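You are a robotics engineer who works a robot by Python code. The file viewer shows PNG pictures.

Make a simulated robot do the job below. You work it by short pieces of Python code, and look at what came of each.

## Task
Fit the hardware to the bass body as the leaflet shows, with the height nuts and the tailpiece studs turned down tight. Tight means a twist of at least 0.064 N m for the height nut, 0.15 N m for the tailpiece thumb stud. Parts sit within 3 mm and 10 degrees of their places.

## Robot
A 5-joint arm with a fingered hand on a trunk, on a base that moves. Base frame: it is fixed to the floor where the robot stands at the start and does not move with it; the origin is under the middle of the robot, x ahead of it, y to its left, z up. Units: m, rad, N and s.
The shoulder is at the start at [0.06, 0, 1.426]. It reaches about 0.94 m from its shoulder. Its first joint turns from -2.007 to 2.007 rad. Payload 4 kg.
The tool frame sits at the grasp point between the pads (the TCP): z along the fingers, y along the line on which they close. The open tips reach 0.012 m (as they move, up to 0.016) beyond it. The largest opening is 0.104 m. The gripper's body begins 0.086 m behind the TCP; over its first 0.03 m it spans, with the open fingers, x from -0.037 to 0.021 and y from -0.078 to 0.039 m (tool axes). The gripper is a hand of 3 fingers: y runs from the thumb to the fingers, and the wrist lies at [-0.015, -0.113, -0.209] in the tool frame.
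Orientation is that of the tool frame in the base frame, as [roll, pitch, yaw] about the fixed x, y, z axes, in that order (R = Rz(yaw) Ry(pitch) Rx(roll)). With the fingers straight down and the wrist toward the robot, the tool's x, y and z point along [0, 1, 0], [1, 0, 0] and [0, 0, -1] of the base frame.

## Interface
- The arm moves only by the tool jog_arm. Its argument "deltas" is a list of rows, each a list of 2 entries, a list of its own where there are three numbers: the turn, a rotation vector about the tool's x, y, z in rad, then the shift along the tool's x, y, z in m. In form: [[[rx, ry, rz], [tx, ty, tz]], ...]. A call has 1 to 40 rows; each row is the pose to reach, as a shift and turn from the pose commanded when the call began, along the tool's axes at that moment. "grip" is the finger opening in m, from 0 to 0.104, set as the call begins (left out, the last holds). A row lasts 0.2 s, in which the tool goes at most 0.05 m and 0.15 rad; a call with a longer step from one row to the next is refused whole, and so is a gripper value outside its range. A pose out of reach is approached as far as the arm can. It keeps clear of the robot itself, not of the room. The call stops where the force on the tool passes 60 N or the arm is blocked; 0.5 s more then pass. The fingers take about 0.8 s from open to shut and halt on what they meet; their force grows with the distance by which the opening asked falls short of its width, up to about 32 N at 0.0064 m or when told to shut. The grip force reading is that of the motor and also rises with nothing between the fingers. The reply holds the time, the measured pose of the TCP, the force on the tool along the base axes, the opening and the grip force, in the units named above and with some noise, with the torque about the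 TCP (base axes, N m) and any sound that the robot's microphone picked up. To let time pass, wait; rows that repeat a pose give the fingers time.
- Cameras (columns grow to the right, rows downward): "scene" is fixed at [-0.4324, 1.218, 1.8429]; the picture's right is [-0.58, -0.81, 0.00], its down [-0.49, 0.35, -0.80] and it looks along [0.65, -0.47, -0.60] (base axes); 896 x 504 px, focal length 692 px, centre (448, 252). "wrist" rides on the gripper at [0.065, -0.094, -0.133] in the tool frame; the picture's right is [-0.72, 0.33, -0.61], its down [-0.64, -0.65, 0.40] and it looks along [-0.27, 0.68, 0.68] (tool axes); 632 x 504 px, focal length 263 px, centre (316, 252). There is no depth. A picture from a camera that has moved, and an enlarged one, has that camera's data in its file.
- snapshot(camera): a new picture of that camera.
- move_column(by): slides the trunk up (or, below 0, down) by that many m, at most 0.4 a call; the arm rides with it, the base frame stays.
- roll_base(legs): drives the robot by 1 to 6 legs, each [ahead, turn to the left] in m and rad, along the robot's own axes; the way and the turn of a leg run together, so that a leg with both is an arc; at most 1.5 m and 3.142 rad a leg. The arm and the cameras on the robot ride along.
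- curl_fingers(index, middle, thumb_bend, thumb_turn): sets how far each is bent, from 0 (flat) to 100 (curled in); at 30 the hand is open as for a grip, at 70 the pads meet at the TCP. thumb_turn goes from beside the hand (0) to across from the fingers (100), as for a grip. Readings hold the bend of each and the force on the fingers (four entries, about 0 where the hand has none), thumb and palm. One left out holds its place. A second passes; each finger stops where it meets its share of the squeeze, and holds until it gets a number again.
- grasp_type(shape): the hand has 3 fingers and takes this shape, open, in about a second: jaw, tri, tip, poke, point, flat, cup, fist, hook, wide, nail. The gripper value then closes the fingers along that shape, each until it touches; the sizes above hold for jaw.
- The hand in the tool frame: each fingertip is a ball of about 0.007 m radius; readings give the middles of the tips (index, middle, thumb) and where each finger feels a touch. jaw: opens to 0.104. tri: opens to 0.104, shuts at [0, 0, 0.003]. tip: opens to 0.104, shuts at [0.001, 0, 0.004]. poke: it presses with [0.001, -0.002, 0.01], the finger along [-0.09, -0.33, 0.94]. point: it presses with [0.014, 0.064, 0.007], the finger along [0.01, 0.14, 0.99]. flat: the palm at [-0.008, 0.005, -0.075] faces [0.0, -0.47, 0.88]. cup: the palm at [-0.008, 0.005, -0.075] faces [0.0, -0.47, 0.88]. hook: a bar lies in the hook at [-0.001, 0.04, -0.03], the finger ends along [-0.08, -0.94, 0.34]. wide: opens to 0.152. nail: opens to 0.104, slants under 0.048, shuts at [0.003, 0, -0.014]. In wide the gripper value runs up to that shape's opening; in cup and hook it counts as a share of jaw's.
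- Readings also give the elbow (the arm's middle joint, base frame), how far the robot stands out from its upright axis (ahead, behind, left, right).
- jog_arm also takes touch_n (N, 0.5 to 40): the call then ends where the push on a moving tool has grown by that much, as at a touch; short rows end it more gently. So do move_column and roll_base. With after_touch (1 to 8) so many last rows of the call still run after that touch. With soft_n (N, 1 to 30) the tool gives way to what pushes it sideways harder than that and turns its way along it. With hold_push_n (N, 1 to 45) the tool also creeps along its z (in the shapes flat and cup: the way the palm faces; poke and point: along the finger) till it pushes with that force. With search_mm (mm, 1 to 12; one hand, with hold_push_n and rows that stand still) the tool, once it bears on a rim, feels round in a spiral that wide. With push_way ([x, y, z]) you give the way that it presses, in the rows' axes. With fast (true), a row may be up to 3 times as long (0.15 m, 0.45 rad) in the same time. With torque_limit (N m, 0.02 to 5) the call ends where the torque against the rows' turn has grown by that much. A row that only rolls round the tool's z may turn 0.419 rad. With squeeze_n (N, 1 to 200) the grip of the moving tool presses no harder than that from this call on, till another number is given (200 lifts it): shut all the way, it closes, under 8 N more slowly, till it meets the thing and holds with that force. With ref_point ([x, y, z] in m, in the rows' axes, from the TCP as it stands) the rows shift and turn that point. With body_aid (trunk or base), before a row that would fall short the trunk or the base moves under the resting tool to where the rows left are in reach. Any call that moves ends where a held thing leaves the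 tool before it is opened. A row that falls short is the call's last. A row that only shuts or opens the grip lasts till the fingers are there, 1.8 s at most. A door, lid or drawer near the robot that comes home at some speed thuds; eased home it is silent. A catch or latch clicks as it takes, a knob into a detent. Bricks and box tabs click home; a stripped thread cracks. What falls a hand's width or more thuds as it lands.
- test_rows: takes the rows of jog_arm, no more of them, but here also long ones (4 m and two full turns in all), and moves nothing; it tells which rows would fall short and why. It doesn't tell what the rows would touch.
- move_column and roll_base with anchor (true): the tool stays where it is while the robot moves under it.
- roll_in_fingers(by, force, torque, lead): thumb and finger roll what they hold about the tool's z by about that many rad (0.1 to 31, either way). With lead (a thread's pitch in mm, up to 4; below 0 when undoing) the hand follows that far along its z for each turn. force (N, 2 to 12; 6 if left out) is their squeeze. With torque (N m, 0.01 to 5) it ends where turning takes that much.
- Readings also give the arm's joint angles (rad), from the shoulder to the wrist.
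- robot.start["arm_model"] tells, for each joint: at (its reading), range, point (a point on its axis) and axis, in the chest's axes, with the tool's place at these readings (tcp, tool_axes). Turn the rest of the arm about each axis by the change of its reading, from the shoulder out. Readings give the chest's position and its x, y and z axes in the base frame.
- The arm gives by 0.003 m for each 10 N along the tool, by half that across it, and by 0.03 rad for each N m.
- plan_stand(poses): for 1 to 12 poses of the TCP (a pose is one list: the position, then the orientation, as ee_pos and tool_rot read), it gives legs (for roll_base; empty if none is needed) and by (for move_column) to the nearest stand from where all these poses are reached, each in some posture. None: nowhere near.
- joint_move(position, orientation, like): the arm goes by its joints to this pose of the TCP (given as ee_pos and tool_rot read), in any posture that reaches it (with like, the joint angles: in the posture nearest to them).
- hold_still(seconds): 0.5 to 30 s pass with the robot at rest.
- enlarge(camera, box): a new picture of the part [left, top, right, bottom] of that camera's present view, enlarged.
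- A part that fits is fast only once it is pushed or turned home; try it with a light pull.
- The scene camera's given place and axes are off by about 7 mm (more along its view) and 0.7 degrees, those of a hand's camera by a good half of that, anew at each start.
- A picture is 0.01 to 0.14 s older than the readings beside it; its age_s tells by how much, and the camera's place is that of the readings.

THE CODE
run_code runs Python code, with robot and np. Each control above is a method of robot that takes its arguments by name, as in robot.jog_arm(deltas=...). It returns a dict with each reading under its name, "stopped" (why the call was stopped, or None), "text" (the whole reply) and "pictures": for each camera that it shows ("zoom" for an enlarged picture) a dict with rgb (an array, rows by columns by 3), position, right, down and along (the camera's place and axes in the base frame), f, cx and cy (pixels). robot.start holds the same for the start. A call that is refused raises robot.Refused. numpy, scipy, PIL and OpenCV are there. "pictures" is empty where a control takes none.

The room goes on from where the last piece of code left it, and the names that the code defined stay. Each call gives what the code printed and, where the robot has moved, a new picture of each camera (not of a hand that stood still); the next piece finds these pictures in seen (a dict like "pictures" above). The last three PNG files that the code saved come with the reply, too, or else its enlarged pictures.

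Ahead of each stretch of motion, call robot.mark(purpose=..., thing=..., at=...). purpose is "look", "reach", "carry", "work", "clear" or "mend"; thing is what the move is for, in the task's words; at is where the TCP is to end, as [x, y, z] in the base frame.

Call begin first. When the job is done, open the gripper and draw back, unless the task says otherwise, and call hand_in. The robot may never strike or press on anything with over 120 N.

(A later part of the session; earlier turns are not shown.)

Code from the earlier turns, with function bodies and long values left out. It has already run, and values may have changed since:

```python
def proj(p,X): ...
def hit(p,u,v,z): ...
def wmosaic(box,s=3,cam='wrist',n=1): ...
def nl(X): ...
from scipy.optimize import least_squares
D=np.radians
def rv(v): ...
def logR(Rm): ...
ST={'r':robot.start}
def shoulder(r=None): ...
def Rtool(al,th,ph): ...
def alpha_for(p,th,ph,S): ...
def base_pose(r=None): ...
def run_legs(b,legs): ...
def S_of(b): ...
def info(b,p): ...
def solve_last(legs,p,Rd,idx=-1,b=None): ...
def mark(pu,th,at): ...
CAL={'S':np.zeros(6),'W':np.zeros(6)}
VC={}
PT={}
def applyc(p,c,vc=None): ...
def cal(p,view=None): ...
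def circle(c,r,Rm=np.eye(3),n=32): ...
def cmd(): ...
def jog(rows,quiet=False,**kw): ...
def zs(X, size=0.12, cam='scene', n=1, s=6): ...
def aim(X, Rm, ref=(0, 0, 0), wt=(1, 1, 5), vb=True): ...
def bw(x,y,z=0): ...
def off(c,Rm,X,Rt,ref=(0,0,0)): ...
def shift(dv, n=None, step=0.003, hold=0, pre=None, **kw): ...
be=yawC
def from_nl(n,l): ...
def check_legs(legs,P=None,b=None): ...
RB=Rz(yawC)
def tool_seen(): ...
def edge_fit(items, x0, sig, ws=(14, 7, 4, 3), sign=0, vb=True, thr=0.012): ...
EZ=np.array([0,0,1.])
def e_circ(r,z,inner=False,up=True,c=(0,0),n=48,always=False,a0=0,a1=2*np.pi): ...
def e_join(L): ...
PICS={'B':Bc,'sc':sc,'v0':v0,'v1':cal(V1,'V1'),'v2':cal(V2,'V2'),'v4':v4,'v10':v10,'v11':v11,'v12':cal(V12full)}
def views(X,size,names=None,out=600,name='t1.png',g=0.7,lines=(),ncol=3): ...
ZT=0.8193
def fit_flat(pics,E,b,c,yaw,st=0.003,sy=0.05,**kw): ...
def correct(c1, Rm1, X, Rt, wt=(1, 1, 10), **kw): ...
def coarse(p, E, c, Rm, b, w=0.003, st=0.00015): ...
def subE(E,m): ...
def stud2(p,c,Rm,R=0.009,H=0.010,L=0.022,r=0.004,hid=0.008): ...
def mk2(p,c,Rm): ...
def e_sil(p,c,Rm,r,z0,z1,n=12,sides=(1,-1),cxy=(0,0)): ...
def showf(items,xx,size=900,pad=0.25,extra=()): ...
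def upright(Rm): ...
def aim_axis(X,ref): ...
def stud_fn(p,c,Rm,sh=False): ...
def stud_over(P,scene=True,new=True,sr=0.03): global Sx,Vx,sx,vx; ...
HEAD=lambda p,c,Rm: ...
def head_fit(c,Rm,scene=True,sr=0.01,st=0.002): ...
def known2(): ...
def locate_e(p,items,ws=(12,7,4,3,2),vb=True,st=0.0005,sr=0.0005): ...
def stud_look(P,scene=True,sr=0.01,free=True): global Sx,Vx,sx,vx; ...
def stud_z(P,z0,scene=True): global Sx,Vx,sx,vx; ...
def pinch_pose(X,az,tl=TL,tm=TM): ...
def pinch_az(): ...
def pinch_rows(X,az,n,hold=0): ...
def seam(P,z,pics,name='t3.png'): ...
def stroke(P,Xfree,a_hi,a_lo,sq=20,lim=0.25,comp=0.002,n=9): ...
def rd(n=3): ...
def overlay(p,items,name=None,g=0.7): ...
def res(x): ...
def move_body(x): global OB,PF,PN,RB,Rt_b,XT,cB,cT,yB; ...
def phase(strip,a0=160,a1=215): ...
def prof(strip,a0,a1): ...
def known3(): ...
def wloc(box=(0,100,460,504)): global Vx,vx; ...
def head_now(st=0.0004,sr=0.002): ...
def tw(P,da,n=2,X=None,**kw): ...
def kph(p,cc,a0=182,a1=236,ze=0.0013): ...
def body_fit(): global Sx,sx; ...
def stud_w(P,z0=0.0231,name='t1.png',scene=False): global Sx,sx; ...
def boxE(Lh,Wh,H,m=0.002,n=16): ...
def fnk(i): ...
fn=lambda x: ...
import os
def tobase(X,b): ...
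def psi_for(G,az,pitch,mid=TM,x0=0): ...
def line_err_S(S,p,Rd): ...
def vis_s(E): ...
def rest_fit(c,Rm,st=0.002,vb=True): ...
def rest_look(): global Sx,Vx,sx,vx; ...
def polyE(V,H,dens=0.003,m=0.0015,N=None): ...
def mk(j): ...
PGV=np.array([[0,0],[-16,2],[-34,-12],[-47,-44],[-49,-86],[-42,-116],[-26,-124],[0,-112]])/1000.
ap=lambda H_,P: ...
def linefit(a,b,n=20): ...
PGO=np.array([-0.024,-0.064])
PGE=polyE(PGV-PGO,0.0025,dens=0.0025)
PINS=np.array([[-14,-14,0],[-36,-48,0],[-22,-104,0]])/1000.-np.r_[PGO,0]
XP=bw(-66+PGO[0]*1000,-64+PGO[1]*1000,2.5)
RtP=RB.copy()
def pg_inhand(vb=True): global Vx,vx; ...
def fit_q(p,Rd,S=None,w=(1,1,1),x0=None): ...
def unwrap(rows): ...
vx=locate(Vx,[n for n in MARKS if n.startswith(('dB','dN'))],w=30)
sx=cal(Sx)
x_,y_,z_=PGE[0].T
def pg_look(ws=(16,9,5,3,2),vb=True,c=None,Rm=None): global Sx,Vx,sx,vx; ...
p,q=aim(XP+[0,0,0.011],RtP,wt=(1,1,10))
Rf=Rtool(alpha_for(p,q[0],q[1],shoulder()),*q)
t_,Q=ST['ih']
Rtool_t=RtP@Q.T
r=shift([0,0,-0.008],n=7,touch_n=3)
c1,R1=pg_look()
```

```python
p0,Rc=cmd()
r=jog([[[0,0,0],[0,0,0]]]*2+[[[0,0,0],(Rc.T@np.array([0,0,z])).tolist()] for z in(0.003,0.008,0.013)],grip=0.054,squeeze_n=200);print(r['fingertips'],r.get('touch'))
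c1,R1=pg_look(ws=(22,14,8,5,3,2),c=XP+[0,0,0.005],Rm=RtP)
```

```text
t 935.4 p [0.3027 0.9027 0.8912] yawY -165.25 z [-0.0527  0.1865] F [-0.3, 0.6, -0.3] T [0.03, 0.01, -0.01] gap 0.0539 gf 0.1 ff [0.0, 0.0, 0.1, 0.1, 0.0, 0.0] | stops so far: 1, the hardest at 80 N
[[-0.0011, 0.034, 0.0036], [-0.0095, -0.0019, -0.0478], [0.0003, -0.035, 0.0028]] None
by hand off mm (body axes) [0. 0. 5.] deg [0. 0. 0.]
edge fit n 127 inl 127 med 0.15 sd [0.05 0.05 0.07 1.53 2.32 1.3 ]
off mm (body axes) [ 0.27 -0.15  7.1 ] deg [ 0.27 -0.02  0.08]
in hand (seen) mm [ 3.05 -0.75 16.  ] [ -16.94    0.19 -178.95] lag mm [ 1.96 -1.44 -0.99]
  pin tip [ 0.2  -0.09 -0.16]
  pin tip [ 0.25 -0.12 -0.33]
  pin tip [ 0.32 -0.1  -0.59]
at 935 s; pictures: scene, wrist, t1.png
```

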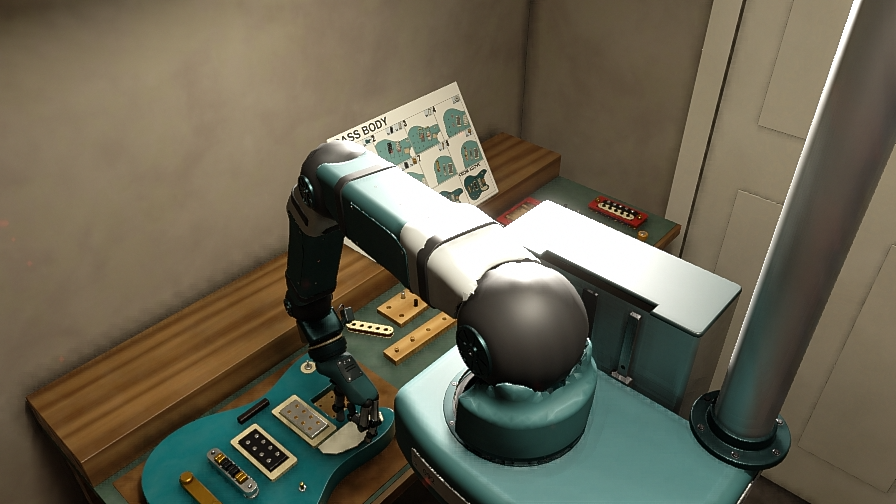

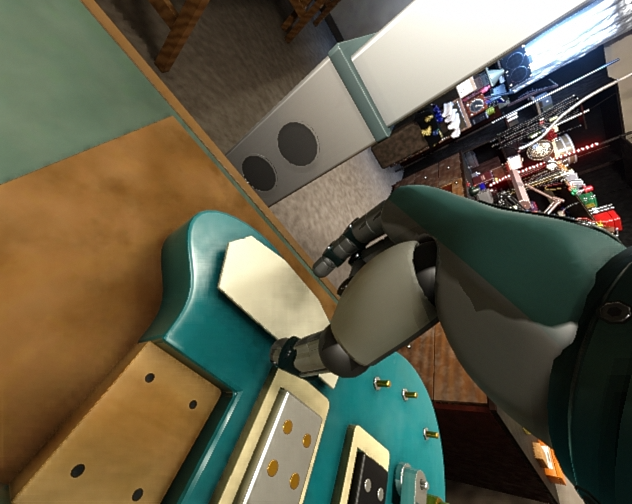

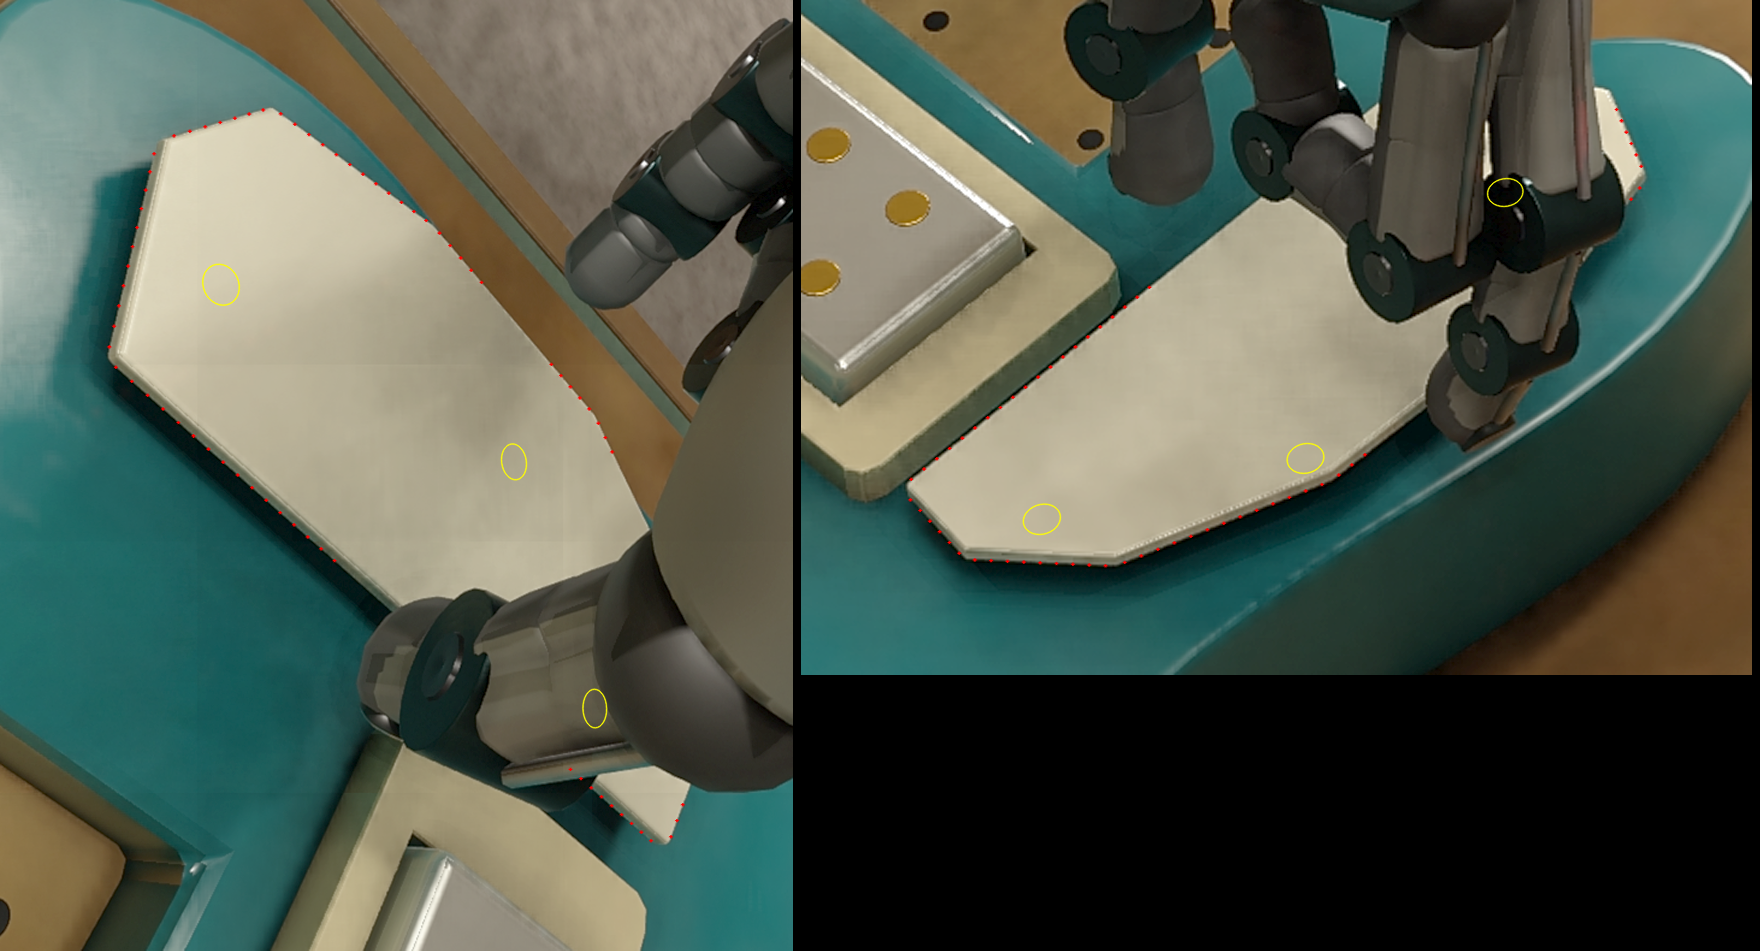

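```python
Gp=c1+R1@(PINS.mean(0)+[0,-0.001,0])
mark('work','pickguard',Gp)
ps,Rs=tool_seen();p0,Rc=cmd()
nail=ps+Rs@np.array([0.003,-0.0005,0.0122]);d=Gp-nail;print(np.round(RB.T@d*1000,2))
r=shift([d[0],d[1],0],n=4,grip=0.008,squeeze_n=200);print(r['fingertips'],r.get('touch'))
ps,Rs=tool_seen();d=Gp-(ps+Rs@np.array([0.003,-0.0005,0.0122]));print(np.round(RB.T@d*1000,2))
```

```text
[ 0.23  8.35 -3.7 ]
t 936.7 p [0.3009 0.9098 0.891 ] yawY -164.19 z [-0.0572  0.1821] F [0.0, 0.4, 0.2] T [0.0, 0.0, 0.02] gap 0.0099 gf 10.5 ff [0.0, 0.0, 0.0, 0.1, 0.1, 0.0] | stops so far: 1, the hardest at 80 N
[[0.0017, 0.0034, 0.0019], [-0.0082, -0.0031, -0.0493], [0.0011, -0.0075, 0.0006]] None
[-0.21  0.01 -4.17]
at 937 s; pictures: scene, wrist
```

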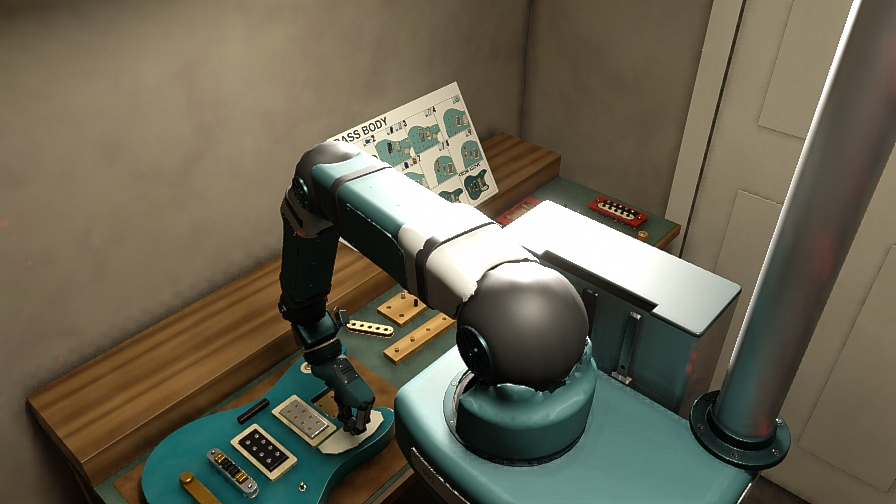

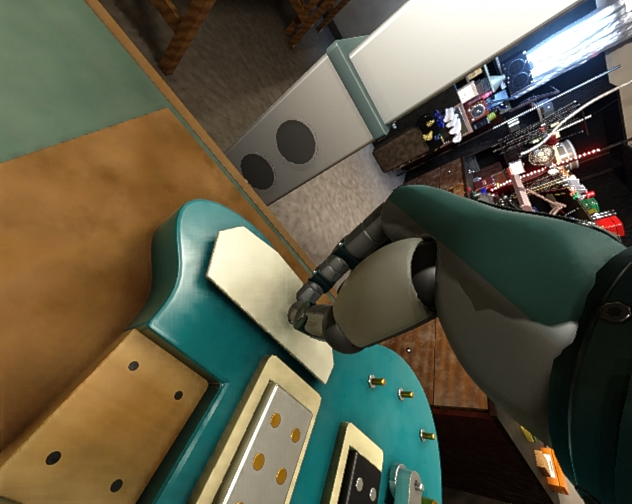

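```python
r=shift([0,0,-0.009],n=5,pre=RB@np.array([-0.0025,0,0]),touch_n=3);print(r['fingertips'],r.get('touch'))
p0,Rc=cmd();r=jog([[[0,0,0],[0,0,0]]]*8,hold_push_n=25,push_way=(Rc.T@-EZ).tolist());print(r['fingertips'],r.get('touch'))
c1,R1=pg_look(ws=(26,16,8,5,3,2),c=XP+[0,0,0.003],Rm=RtP)
```

```text
t 938.1 p [0.2985 0.9103 0.8877] yawY -164.21 z [-0.0562  0.1824] F [0.5, 0.5, 0.8] T [0.0, -0.03, -0.02] gap 0.0057 gf 0.1 ff [0.0, 0.0, 0.1, 0.0, 0.1, 0.1] STOPPED: stopped in row 5: the force on the tool changed by as much as was asked; the commanded pose now lies on the row's line, as far along as the tool got | stops so far: 1, the hardest at 80 N / stopped in row 5: the force on the tool changed by as much as was asked; the commanded pose now lies on the row's line, as far along as the tool got
[[0.0011, 0.0113, 0.0038], [-0.0088, -0.0025, -0.0467], [0.0008, -0.012, 0.0027]] None
t 939.9 p [0.2991 0.9095 0.881 ] yawY -164.16 z [-0.0598  0.1804] F [-1.1, 0.8, 22.2] T [-0.02, 0.09, -0.04] gap 0.0093 gf 0.0 ff [14.7, 0.0, 0.0, 0.0, 8.1, 0.0] | mean force: [-0.48, -0.16, 17.74] / touch: [[0.0025, 0.0135, 0.0117], -, [0.0029, -0.016, 0.0117]] / heard: snap / stops so far: 1, the hardest at 80 N
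[[0.0011, 0.0113, 0.0038], [-0.0088, -0.0025, -0.0467], [-0.0012, -0.0118, 0.0029]] [[0.0025, 0.0135, 0.0117], None, [0.0029, -0.016, 0.0117]]
by hand off mm (body axes) [0. 0. 3.] deg [0. 0. 0.]
edge fit n 96 inl 87 med 0.29 sd [0.09 0.07 0.11 2.48 3.57 1.8 ]
off mm (body axes) [ 0.87 -0.06  1.78] deg [ 0.04 -3.1   0.1 ]
in hand (seen) mm [10.4  -3.31  9.84] [ -17.23    5.41 -178.21] lag mm [ 1.73 -1.76  8.05]
  pin tip [ 1.31 -0.03 -5.13]
  pin tip [ 1.4  -0.07 -6.34]
  pin tip [ 1.48 -0.04 -5.62]
at 940 s; pictures: scene, wrist, t1.png
```

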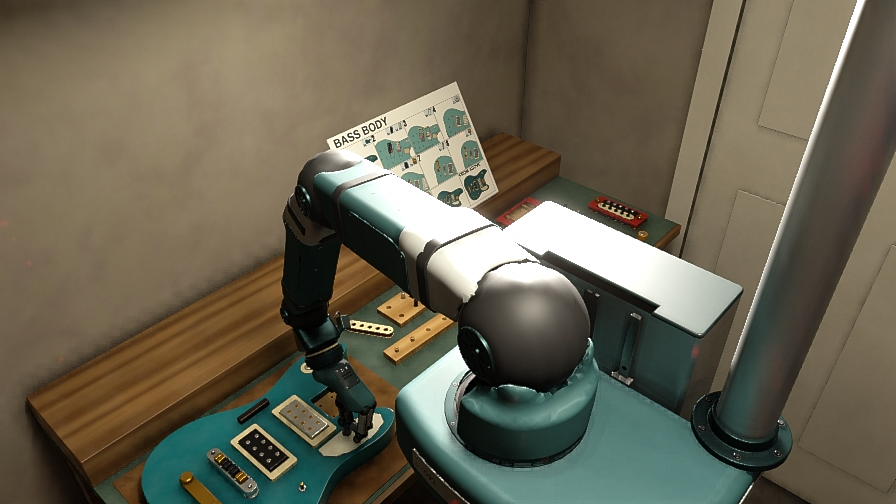

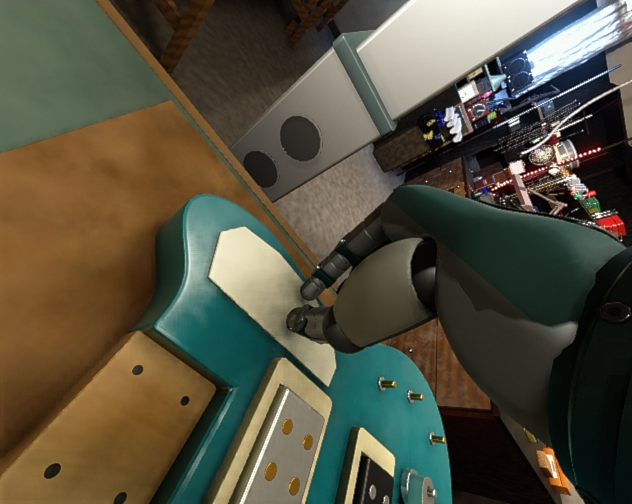

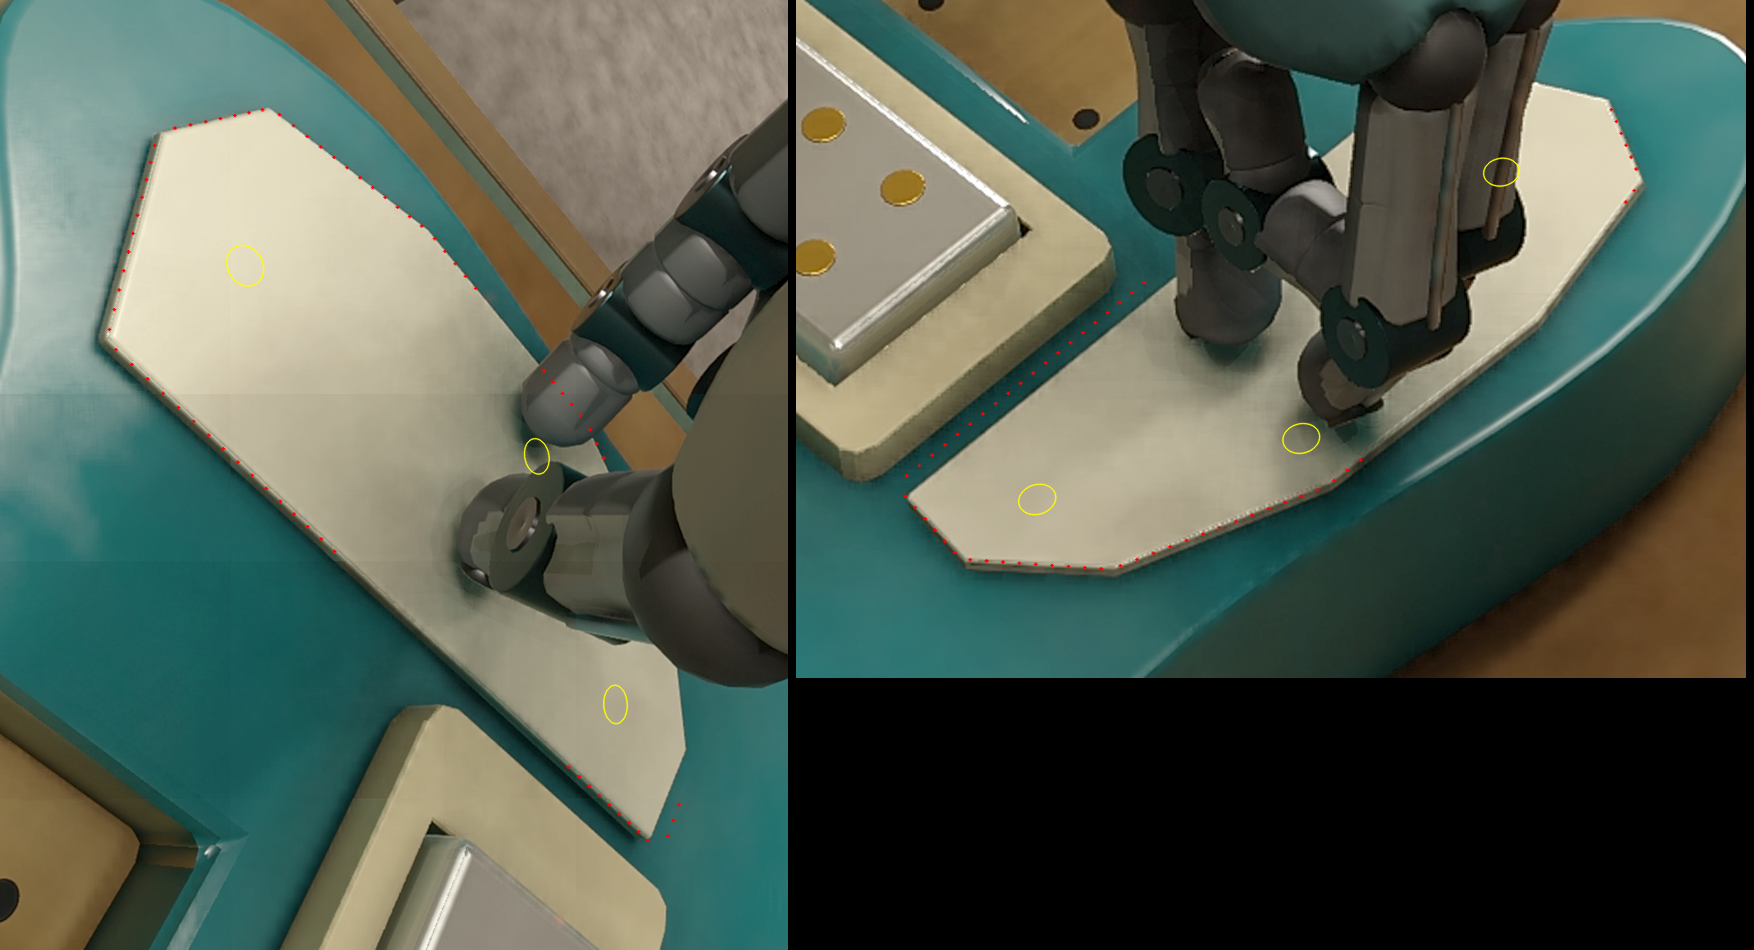

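```python
PGs=subE(PGE,(y_>0.018)|((y_<-0.046))|(x_<-0.02))
c1,R1=pg_look(ws=(9,5,3,2),c=XP+[0,0,0.0],Rm=RtP)
```

```text
by hand off mm (body axes) [0. 0. 0.] deg [0. 0. 0.]
edge fit n 119 inl 108 med 0.31 sd [0.05 0.07 0.06 1.87 2.95 1.3 ]
off mm (body axes) [ 0.88 -0.05  1.79] deg [ 0.05 -3.1   0.1 ]
in hand (seen) mm [10.4  -3.32  9.83] [ -17.22    5.4  -178.2 ] lag mm [ 1.73 -1.76  8.05]
  pin tip [ 1.32 -0.03 -5.11]
  pin tip [ 1.41 -0.07 -6.33]
  pin tip [ 1.48 -0.04 -5.61]
at 940 s; pictures: t1.png
```

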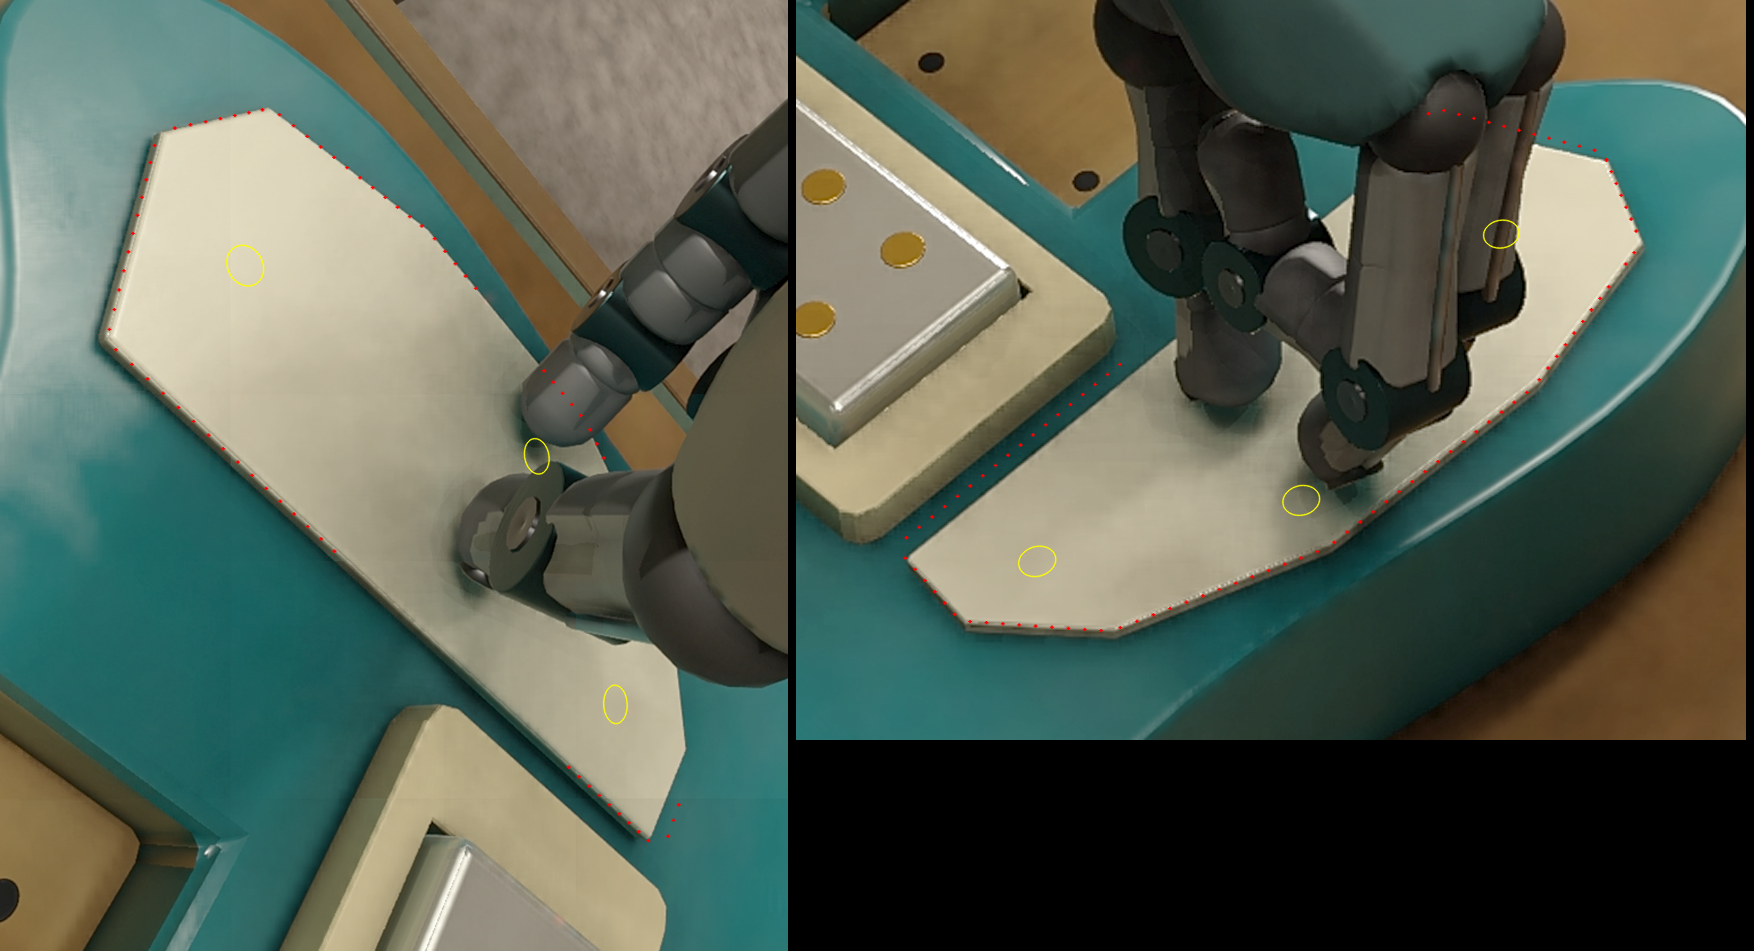

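```python
def topE(E):
    E=subE(E,E[0][:,2]>-0.001);return E[:4]+(np.full(len(E[0]),True),)
PGwT,PGsT=topE(subE(PGE,(y_<-0.008)|((x_>0.0235)&((y_>0.042)|(y_<0.012)))|(y_>0.052))),topE(subE(PGE,(y_>0.018)|((y_<-0.046)&(x_<0.004))|(x_<-0.02)))
def pg_top(c,Rm,pics):
    items=[(p_,(lambda E:(lambda x:(E,c+x[:3],rv(x[3:])@Rm,0.0004)))(E)) for p_,E in pics]
    x=edge_fit(items,np.zeros(6),np.r_[[0.002]*3,[0.04]*3],ws=(8,5,3,2),sign=-1);c1,R1=c+x[:3],rv(x[3:])@Rm
    off(c1,R1,XP,RtP);print('corner heights over seated',np.round([(c1+R1@np.r_[v-PGO,0])[2]*1000-XP[2]*1000 for v in PGV],2));showf(items,x,size=950,pad=0.15);return c1,R1
c1,R1=pg_top(XP,RtP,[(vx,PGwT),(sx,PGsT)])
```

```text
edge fit n 160 inl 155 med 0.22 sd [0.05 0.04 0.06 1.16 2.4  1.04]
off mm (body axes) [ 0.24 -0.04 -0.4 ] deg [0.23 0.37 0.  ]
corner heights over seated [-0.3  -0.19 -0.13 -0.17 -0.33 -0.5  -0.63 -0.75]
at 940 s; pictures: t1.png
```

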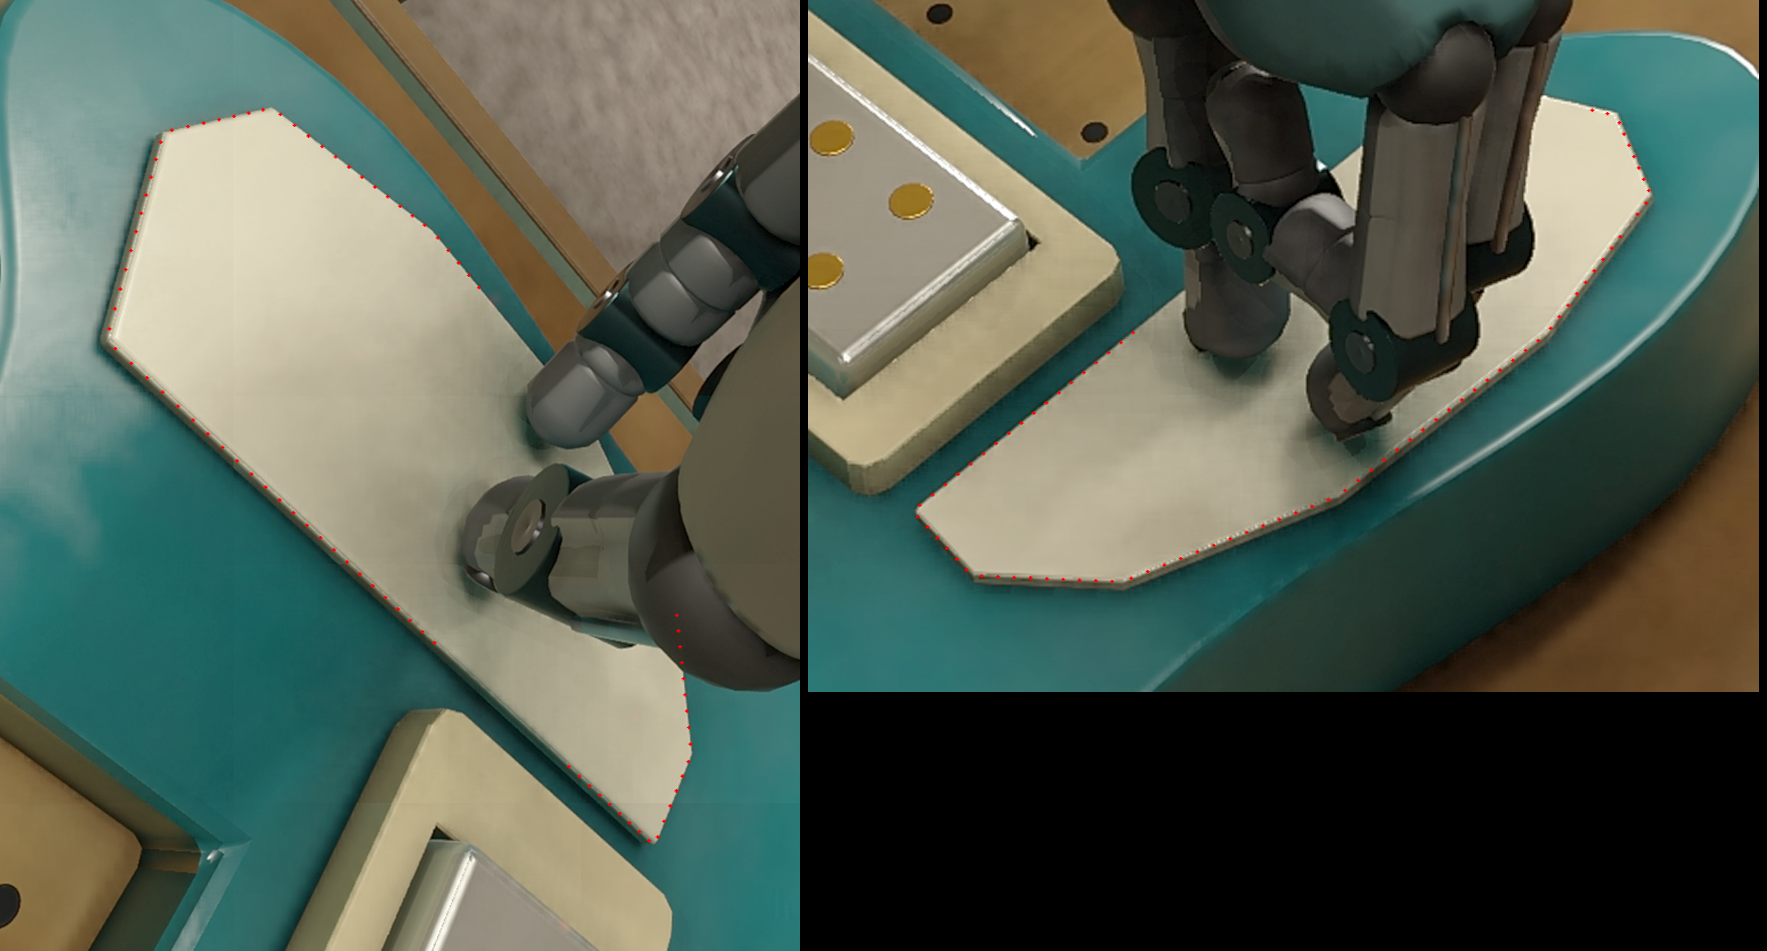

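```python
Vsh=wmosaic([250,330,480,504],s=6);PICS['vsh']=applyc(Vsh,CAL['W'],VC['now'])
print({k:np.round(v,4).tolist() for k,v in PT.items() if k in('tip','K1','K2','K3') or 'nob' in k})
K={1:np.array([0.3905,0.5251,0.834]),2:np.array([0.386,0.3436,0.834]),3:np.array([0.474,-0.014,0.834])}
views(K[1]-[0,0,0.007],0.022,out=330,name='t1.png',ncol=6)
views(np.array(PT['tip'])-[0,0,0.007],0.016,out=330,name='t2.png',ncol=6)
views(bw(98.3,-180.4,9),0.02,out=330,name='t3.png',ncol=6)
```

```text
{'K2': [0.3855, 0.3439, 0.8342], 'K3': [0.4735, -0.0136, 0.8343], 'tip': [0.3007, 0.5791, 0.8338]}
['B', 'sc', 'v0', 'v10', 'v12', 'v14', 'sk']
['B', 'sc', 'v0', 'v10', 'v14', 'sk']
['sc', 'v0', 'v10', 'v13', 'v5']
at 940 s; pictures: t1.png, t2.png, t3.png
```

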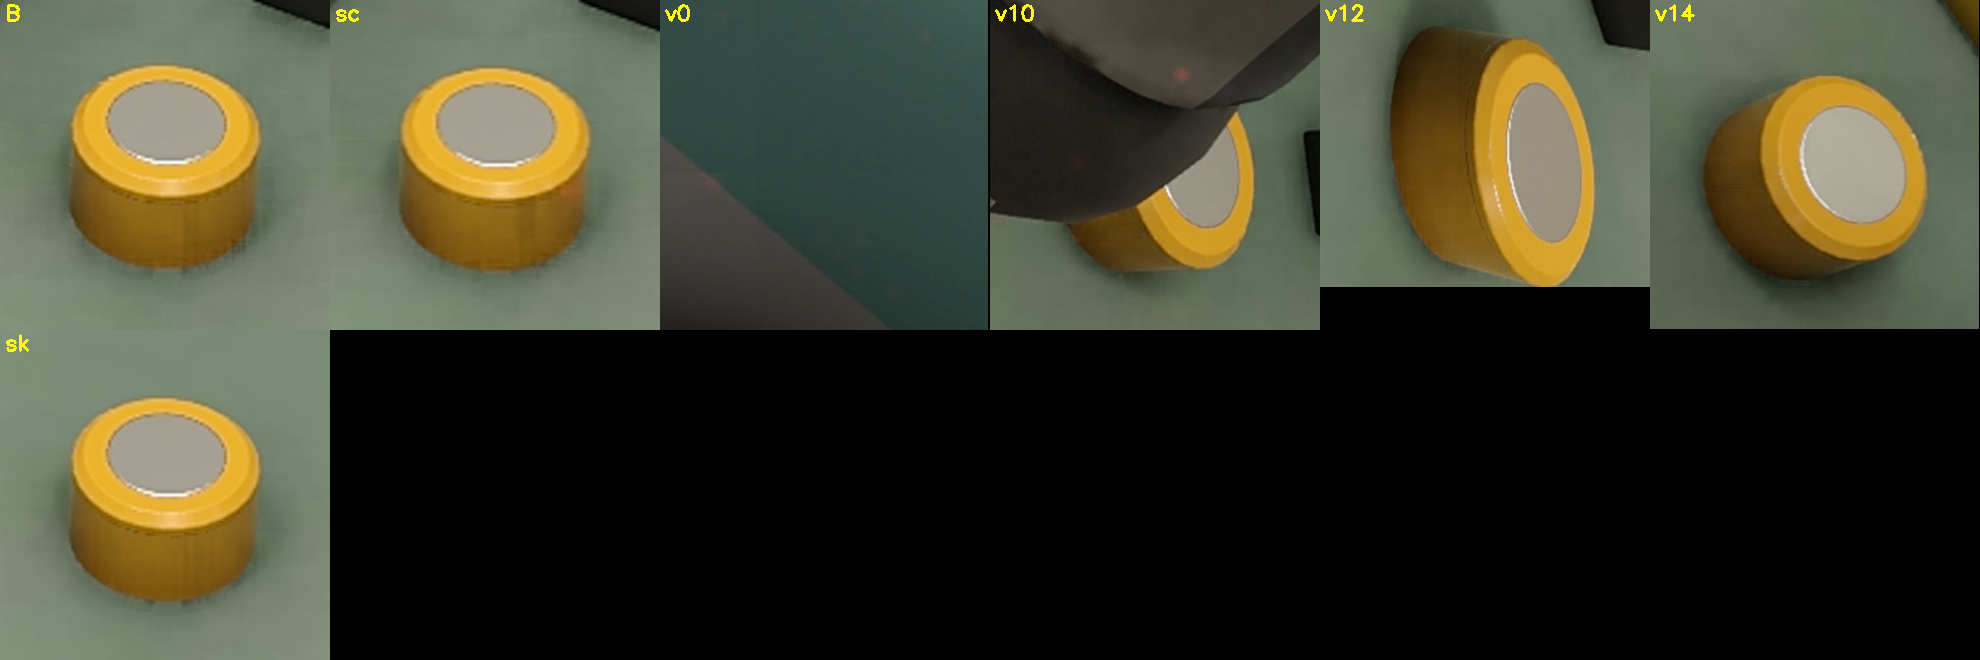

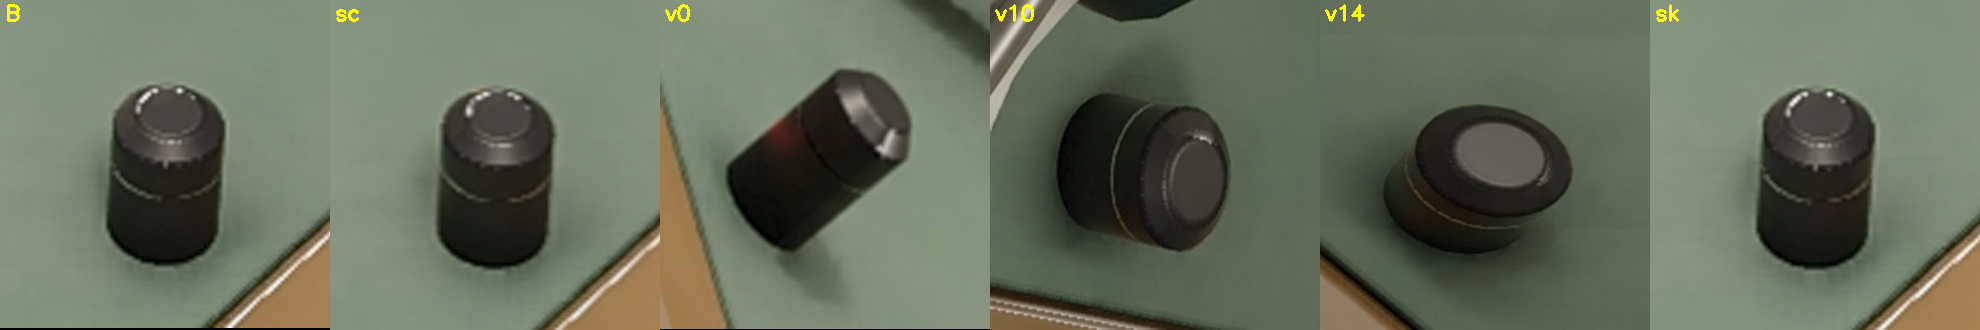

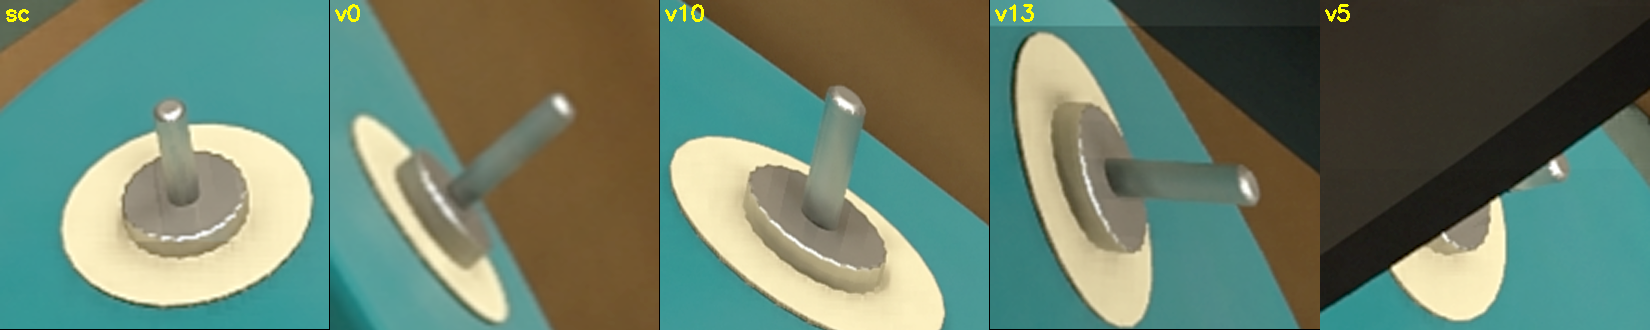

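```python
def knobE(p,c,Rm,r0=0.0123,h1=0.013,r1=0.0107,h2=0.0145,r2=0.0078,h3=0.0148,n=48):
    return e_join([e_circ(r0,0,up=False,n=n),e_sil(p,c,Rm,r0,0.001,h1-0.001,n=8),e_circ(r0,h1,n=n),e_circ(r2,h3,n=n,always=True)])
def tipE(p,c,Rm,r0=0.0055,h1=0.012,n=32,sides=(1,-1)):
    return e_join([e_circ(r0,0,up=False,n=n),e_sil(p,c,Rm,r0,0.001,h1-0.001,n=12,sides=sides)])
def kfit(names,c0,free=True):
    def mk(j,p_):
        def fn(x):
            c=c0+np.r_[x[0],x[1],0]+(x[6+3*(j-1):9+3*(j-1)] if j else 0)
            return (knobE(p_,c0,np.eye(3),0.0123+x[2],0.013+x[3],r2=0.0078+x[4],h3=0.0148+x[5]),c,np.eye(3),0.0001)
        return fn
    items=[(PICS[k],mk(j,PICS[k])) for j,k in enumerate(names)];n=6+3*(len(names)-1)
    x=np.zeros(n)
    for j,k in enumerate(names[1:],1):
        x[6+3*(j-1):9+3*(j-1)]=coarse(PICS[k],knobE(PICS[k],c0,np.eye(3)),c0,np.eye(3),0.0001,w=0.003)-c0
    x=edge_fit(items,x,np.r_[0.002,0.002,[0.001]*4,[0.001]*(n-6)],ws=(6,4,3,2));print(np.round(x*1000,2));showf(items,x,size=600,pad=0.1);return x
x=kfit(['sk','v12','v14'],np.r_[K[1][:2],ZT])
KD=dict(r0=0.0123+x[2],h1=0.013+x[3],r2=0.0078+x[4],h3=0.0148+x[5]);print(KD)
os.replace('t1.png','t3.png')
KB={}
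for k in K:
    c0=np.r_[K[k][:2],ZT];p_=PICS['sk'];E=knobE(p_,c0,np.eye(3),**KD);c_=coarse(p_,E,c0,np.eye(3),0.0001);c_,_=fit_flat([p_],E,0.0001,hit(p_,*proj(p_,c_),ZT),0,sy=1e-5,ws=(4,3,2));KB[k]=c_;print(k,c_,nl(c_))
c0=np.r_[PT['tip'][:2],ZT];nm=['sk','v0','v10']
x0=np.zeros(9)
for j,k in enumerate(nm[1:],1): x0[3*j:3*j+3]=coarse(PICS[k],tipE(PICS[k],c0,np.eye(3)),c0,np.eye(3),0.0001,w=0.003)-c0
items=[(PICS[k],(lambda j,p_:(lambda x:(tipE(p_,c0,np.eye(3),0.0055+x[2]),c0+np.r_[x[:2],0]+(x[3*j:3*j+3] if j else 0),np.eye(3),0.0001)))(j,PICS[k])) for j,k in enumerate(nm)]
x=edge_fit(items,x0,np.r_[0.002,0.002,0.001,[0.001]*6],ws=(6,4,3,2),sign=1);print(np.round(x*1000,2));TB=c0+np.r_[x[:2],0];rT=0.0055+x[2]
showf(items,x,size=600,pad=0.5,extra=[circle(TB+[0,0,0.008],rT),circle(TB+[0,0,0.012],rT),circle(TB+[0,0,0.0143],0.0033)])
```

```text
edge fit n 321 inl 307 med 0.25 sd [0.09 0.08 0.05 0.14 0.03 0.09 0.1  0.66 0.48 0.44 0.1  0.57]
[ 0.14 -0.09  0.06  0.61  0.2   0.09  1.41 -0.82  1.42 -0.21 -1.8   0.05]
{'r0': np.float64(0.012358665927923727), 'h1': np.float64(0.01360595992718476), 'r2': np.float64(0.008004628876304846), 'h3': np.float64(0.01488992219262766)}
edge fit n 109 inl 107 med 0.2 sd [0.07 0.07 0.01]
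1 [0.3906 0.525  0.8193] [0.5056 0.4155]
edge fit n 107 inl 102 med 0.15 sd [0.08 0.08 0.01]
2 [0.3855 0.3438 0.8193] [0.4569 0.2409]
edge fit n 109 inl 107 med 0.15 sd [0.09 0.1  0.01]
3 [ 0.4733 -0.0141  0.8193] [ 0.456  -0.1276]
edge fit n 116 inl 114 med 0.13 sd [0.13 0.12 0.04 0.65 0.96 0.5  0.24 0.86 1.3 ]
[-0.86  0.67 -0.12  0.58  0.32 -0.14  0.03  0.24  0.35]
at 940 s; pictures: t3.png, t1.png
```

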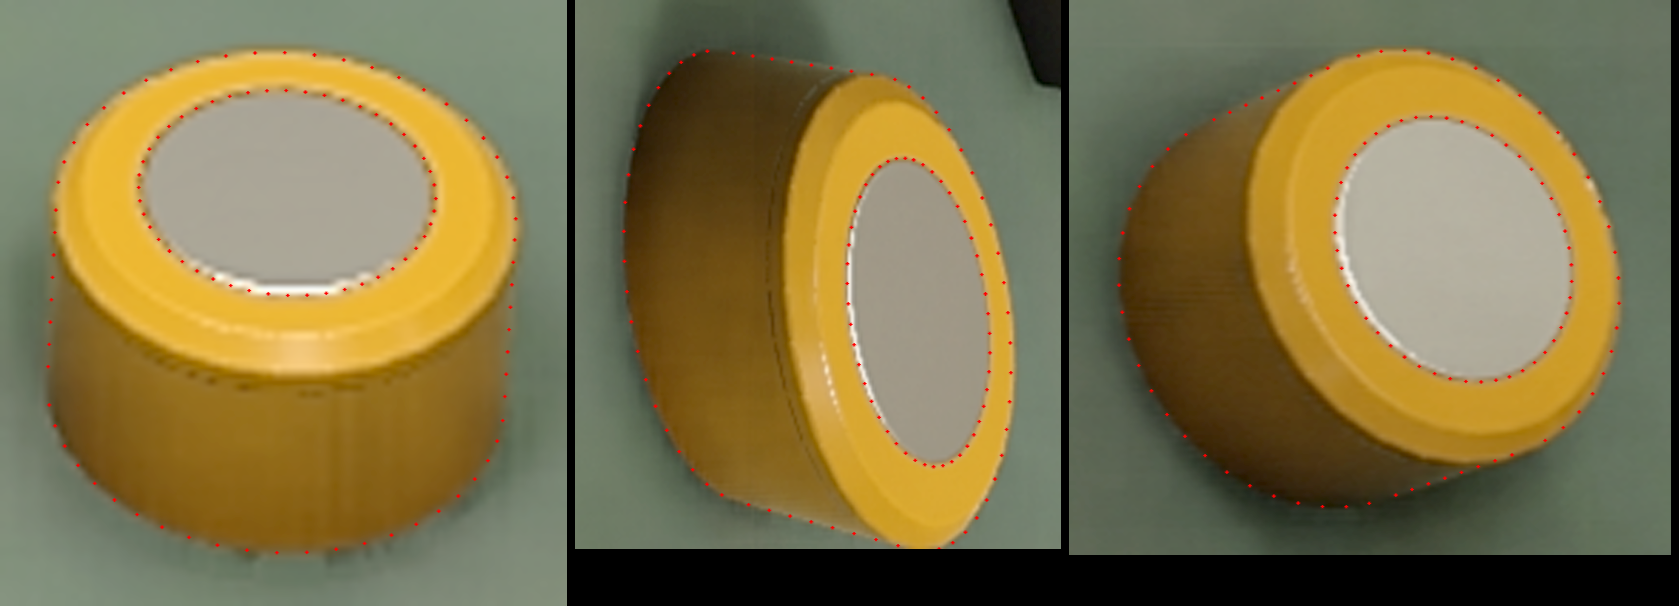

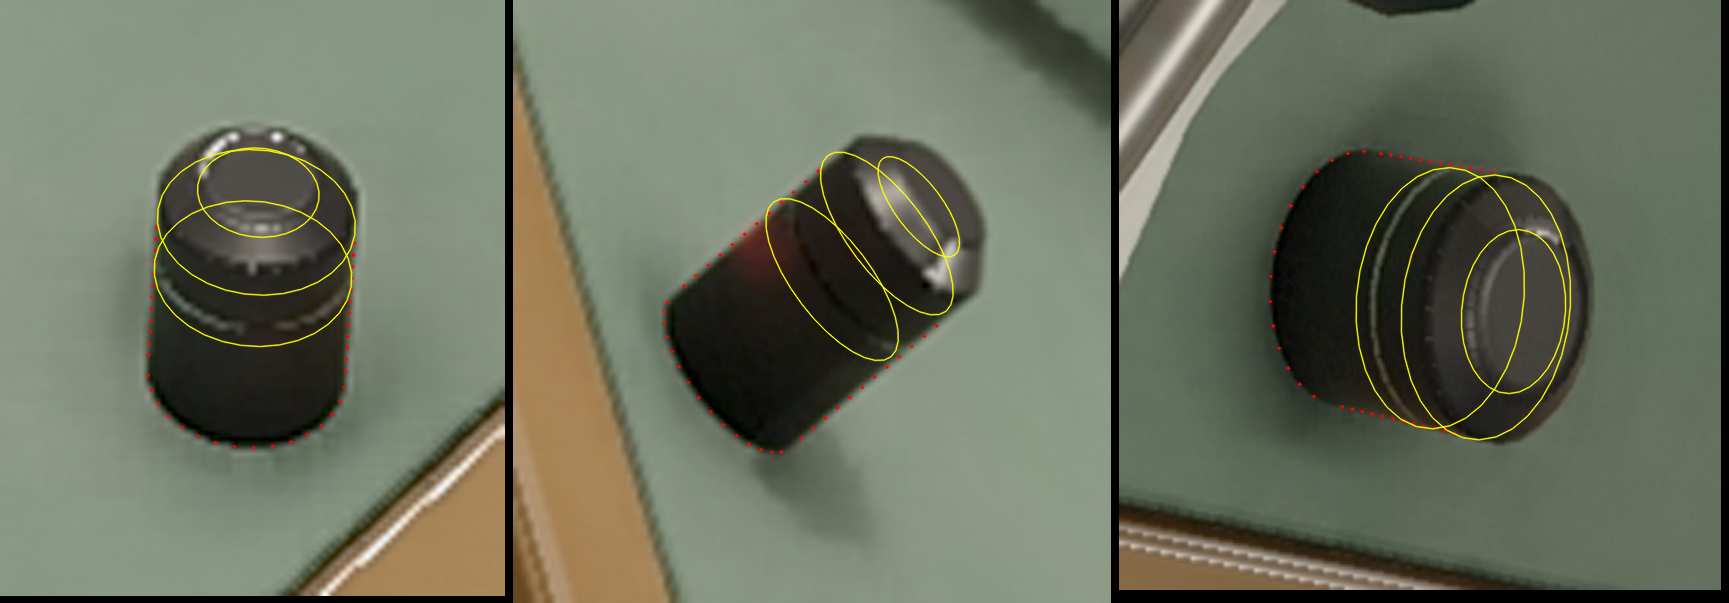

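```python
SH={1:(-104,2),2:(-120,56),3:(-104,110)};SW=(98,-180)
p0,Rc=cmd();mark('clear','pickguard',np.r_[p0[:2],0.95])
r=jog([[[0,0,0],(Rc.T@np.array([0,0,z])).tolist()] for z in(0.004,0.010,0.02,0.04,0.062,0.078)])
Sx=zs(XP+[0,0,0.0],0.20,n=3);sx=cal(Sx);c1,R1=pg_top(XP,RtP,[(sx,topE(PGE))]);dB_=body_fit()
b=base_pose();tgt=np.r_[from_nl(0.178,0.468)[:2]]
def f(x): return S_of(run_legs(b,[[x[0],0],[0,x[1]]]))[:2]-tgt
s=least_squares(lambda x:np.r_[f(x),0.02*(b[2]+x[1]-be-D(33))],[-0.4,D(-55)]);L=[[s.x[0],0],[0,s.x[1]]];print(L);b1=run_legs(b,L);check_legs(L,P=cmd()[0])
for nm_,X in[('K1',KB[1]),('K2',KB[2]),('K3',KB[3]),('tip',TB),('sw',bw(*SW,0))]+[('SH%d'%k,bw(*SH[k],0)) for k in SH]: print(nm_,end=' ');info(b1,X)
```

```text
t 941.6 p [0.2991 0.9093 0.9505] yawY -164.20 z [-0.0517  0.1847] F [0.6, -0.8, -0.7] T [0.01, -0.03, 0.01] gap 0.0085 gf 0.0 ff [0.1, 0.0, 0.0, 0.0, 0.0, 0.0] | stops so far: 1, the hardest at 80 N
edge fit n 118 inl 118 med 0.09 sd [1.22 0.5  1.63 4.28 3.76 3.87]
off mm (body axes) [ 0.47 -0.42 -0.63] deg [-0.05 -0.08  0.07]
corner heights over seated [-0.65 -0.68 -0.69 -0.68 -0.65 -0.61 -0.58 -0.55]
16 body moved [-0.01  0.01 -1.74] res max, med 0.24 0.06
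[[np.float64(-0.39169016439776133), 0], [0, np.float64(-1.1845932744228442)]]
  clear {'legL': 0.125, 'legR': 0.424, 'wall': 0.486, 'edge': 0.158, 'stool': 0.345}
  hand nl [[0.51, 0.81], [0.51, 0.71], [0.51, 0.62], [0.5, 0.52], [0.5, 0.42], [0.5, 0.42], [0.48, 0.31], [0.42, 0.21], [0.34, 0.13], [0.24, 0.08]]
K1 base nl [0.1184 0.4464] head 21.2 r 0.335 q1 -30.2
K2 base nl [0.1184 0.4464] head 21.2 r 0.363 q1 -60.0
K3 base nl [0.1184 0.4464] head 21.2 r 0.659 q1 -85.8
tip base nl [0.1184 0.4464] head 21.2 r 0.257 q1 -16.1
sw base nl [0.1184 0.4464] head 21.2 r 0.599 q1 7.1
SH1 base nl [0.1184 0.4464] head 21.2 r 0.565 q1 33.9
SH2 base nl [0.1184 0.4464] head 21.2 r 0.602 q1 38.1
SH3 base nl [0.1184 0.4464] head 21.2 r 0.656 q1 39.4
at 942 s; pictures: scene, wrist, t1.png
```

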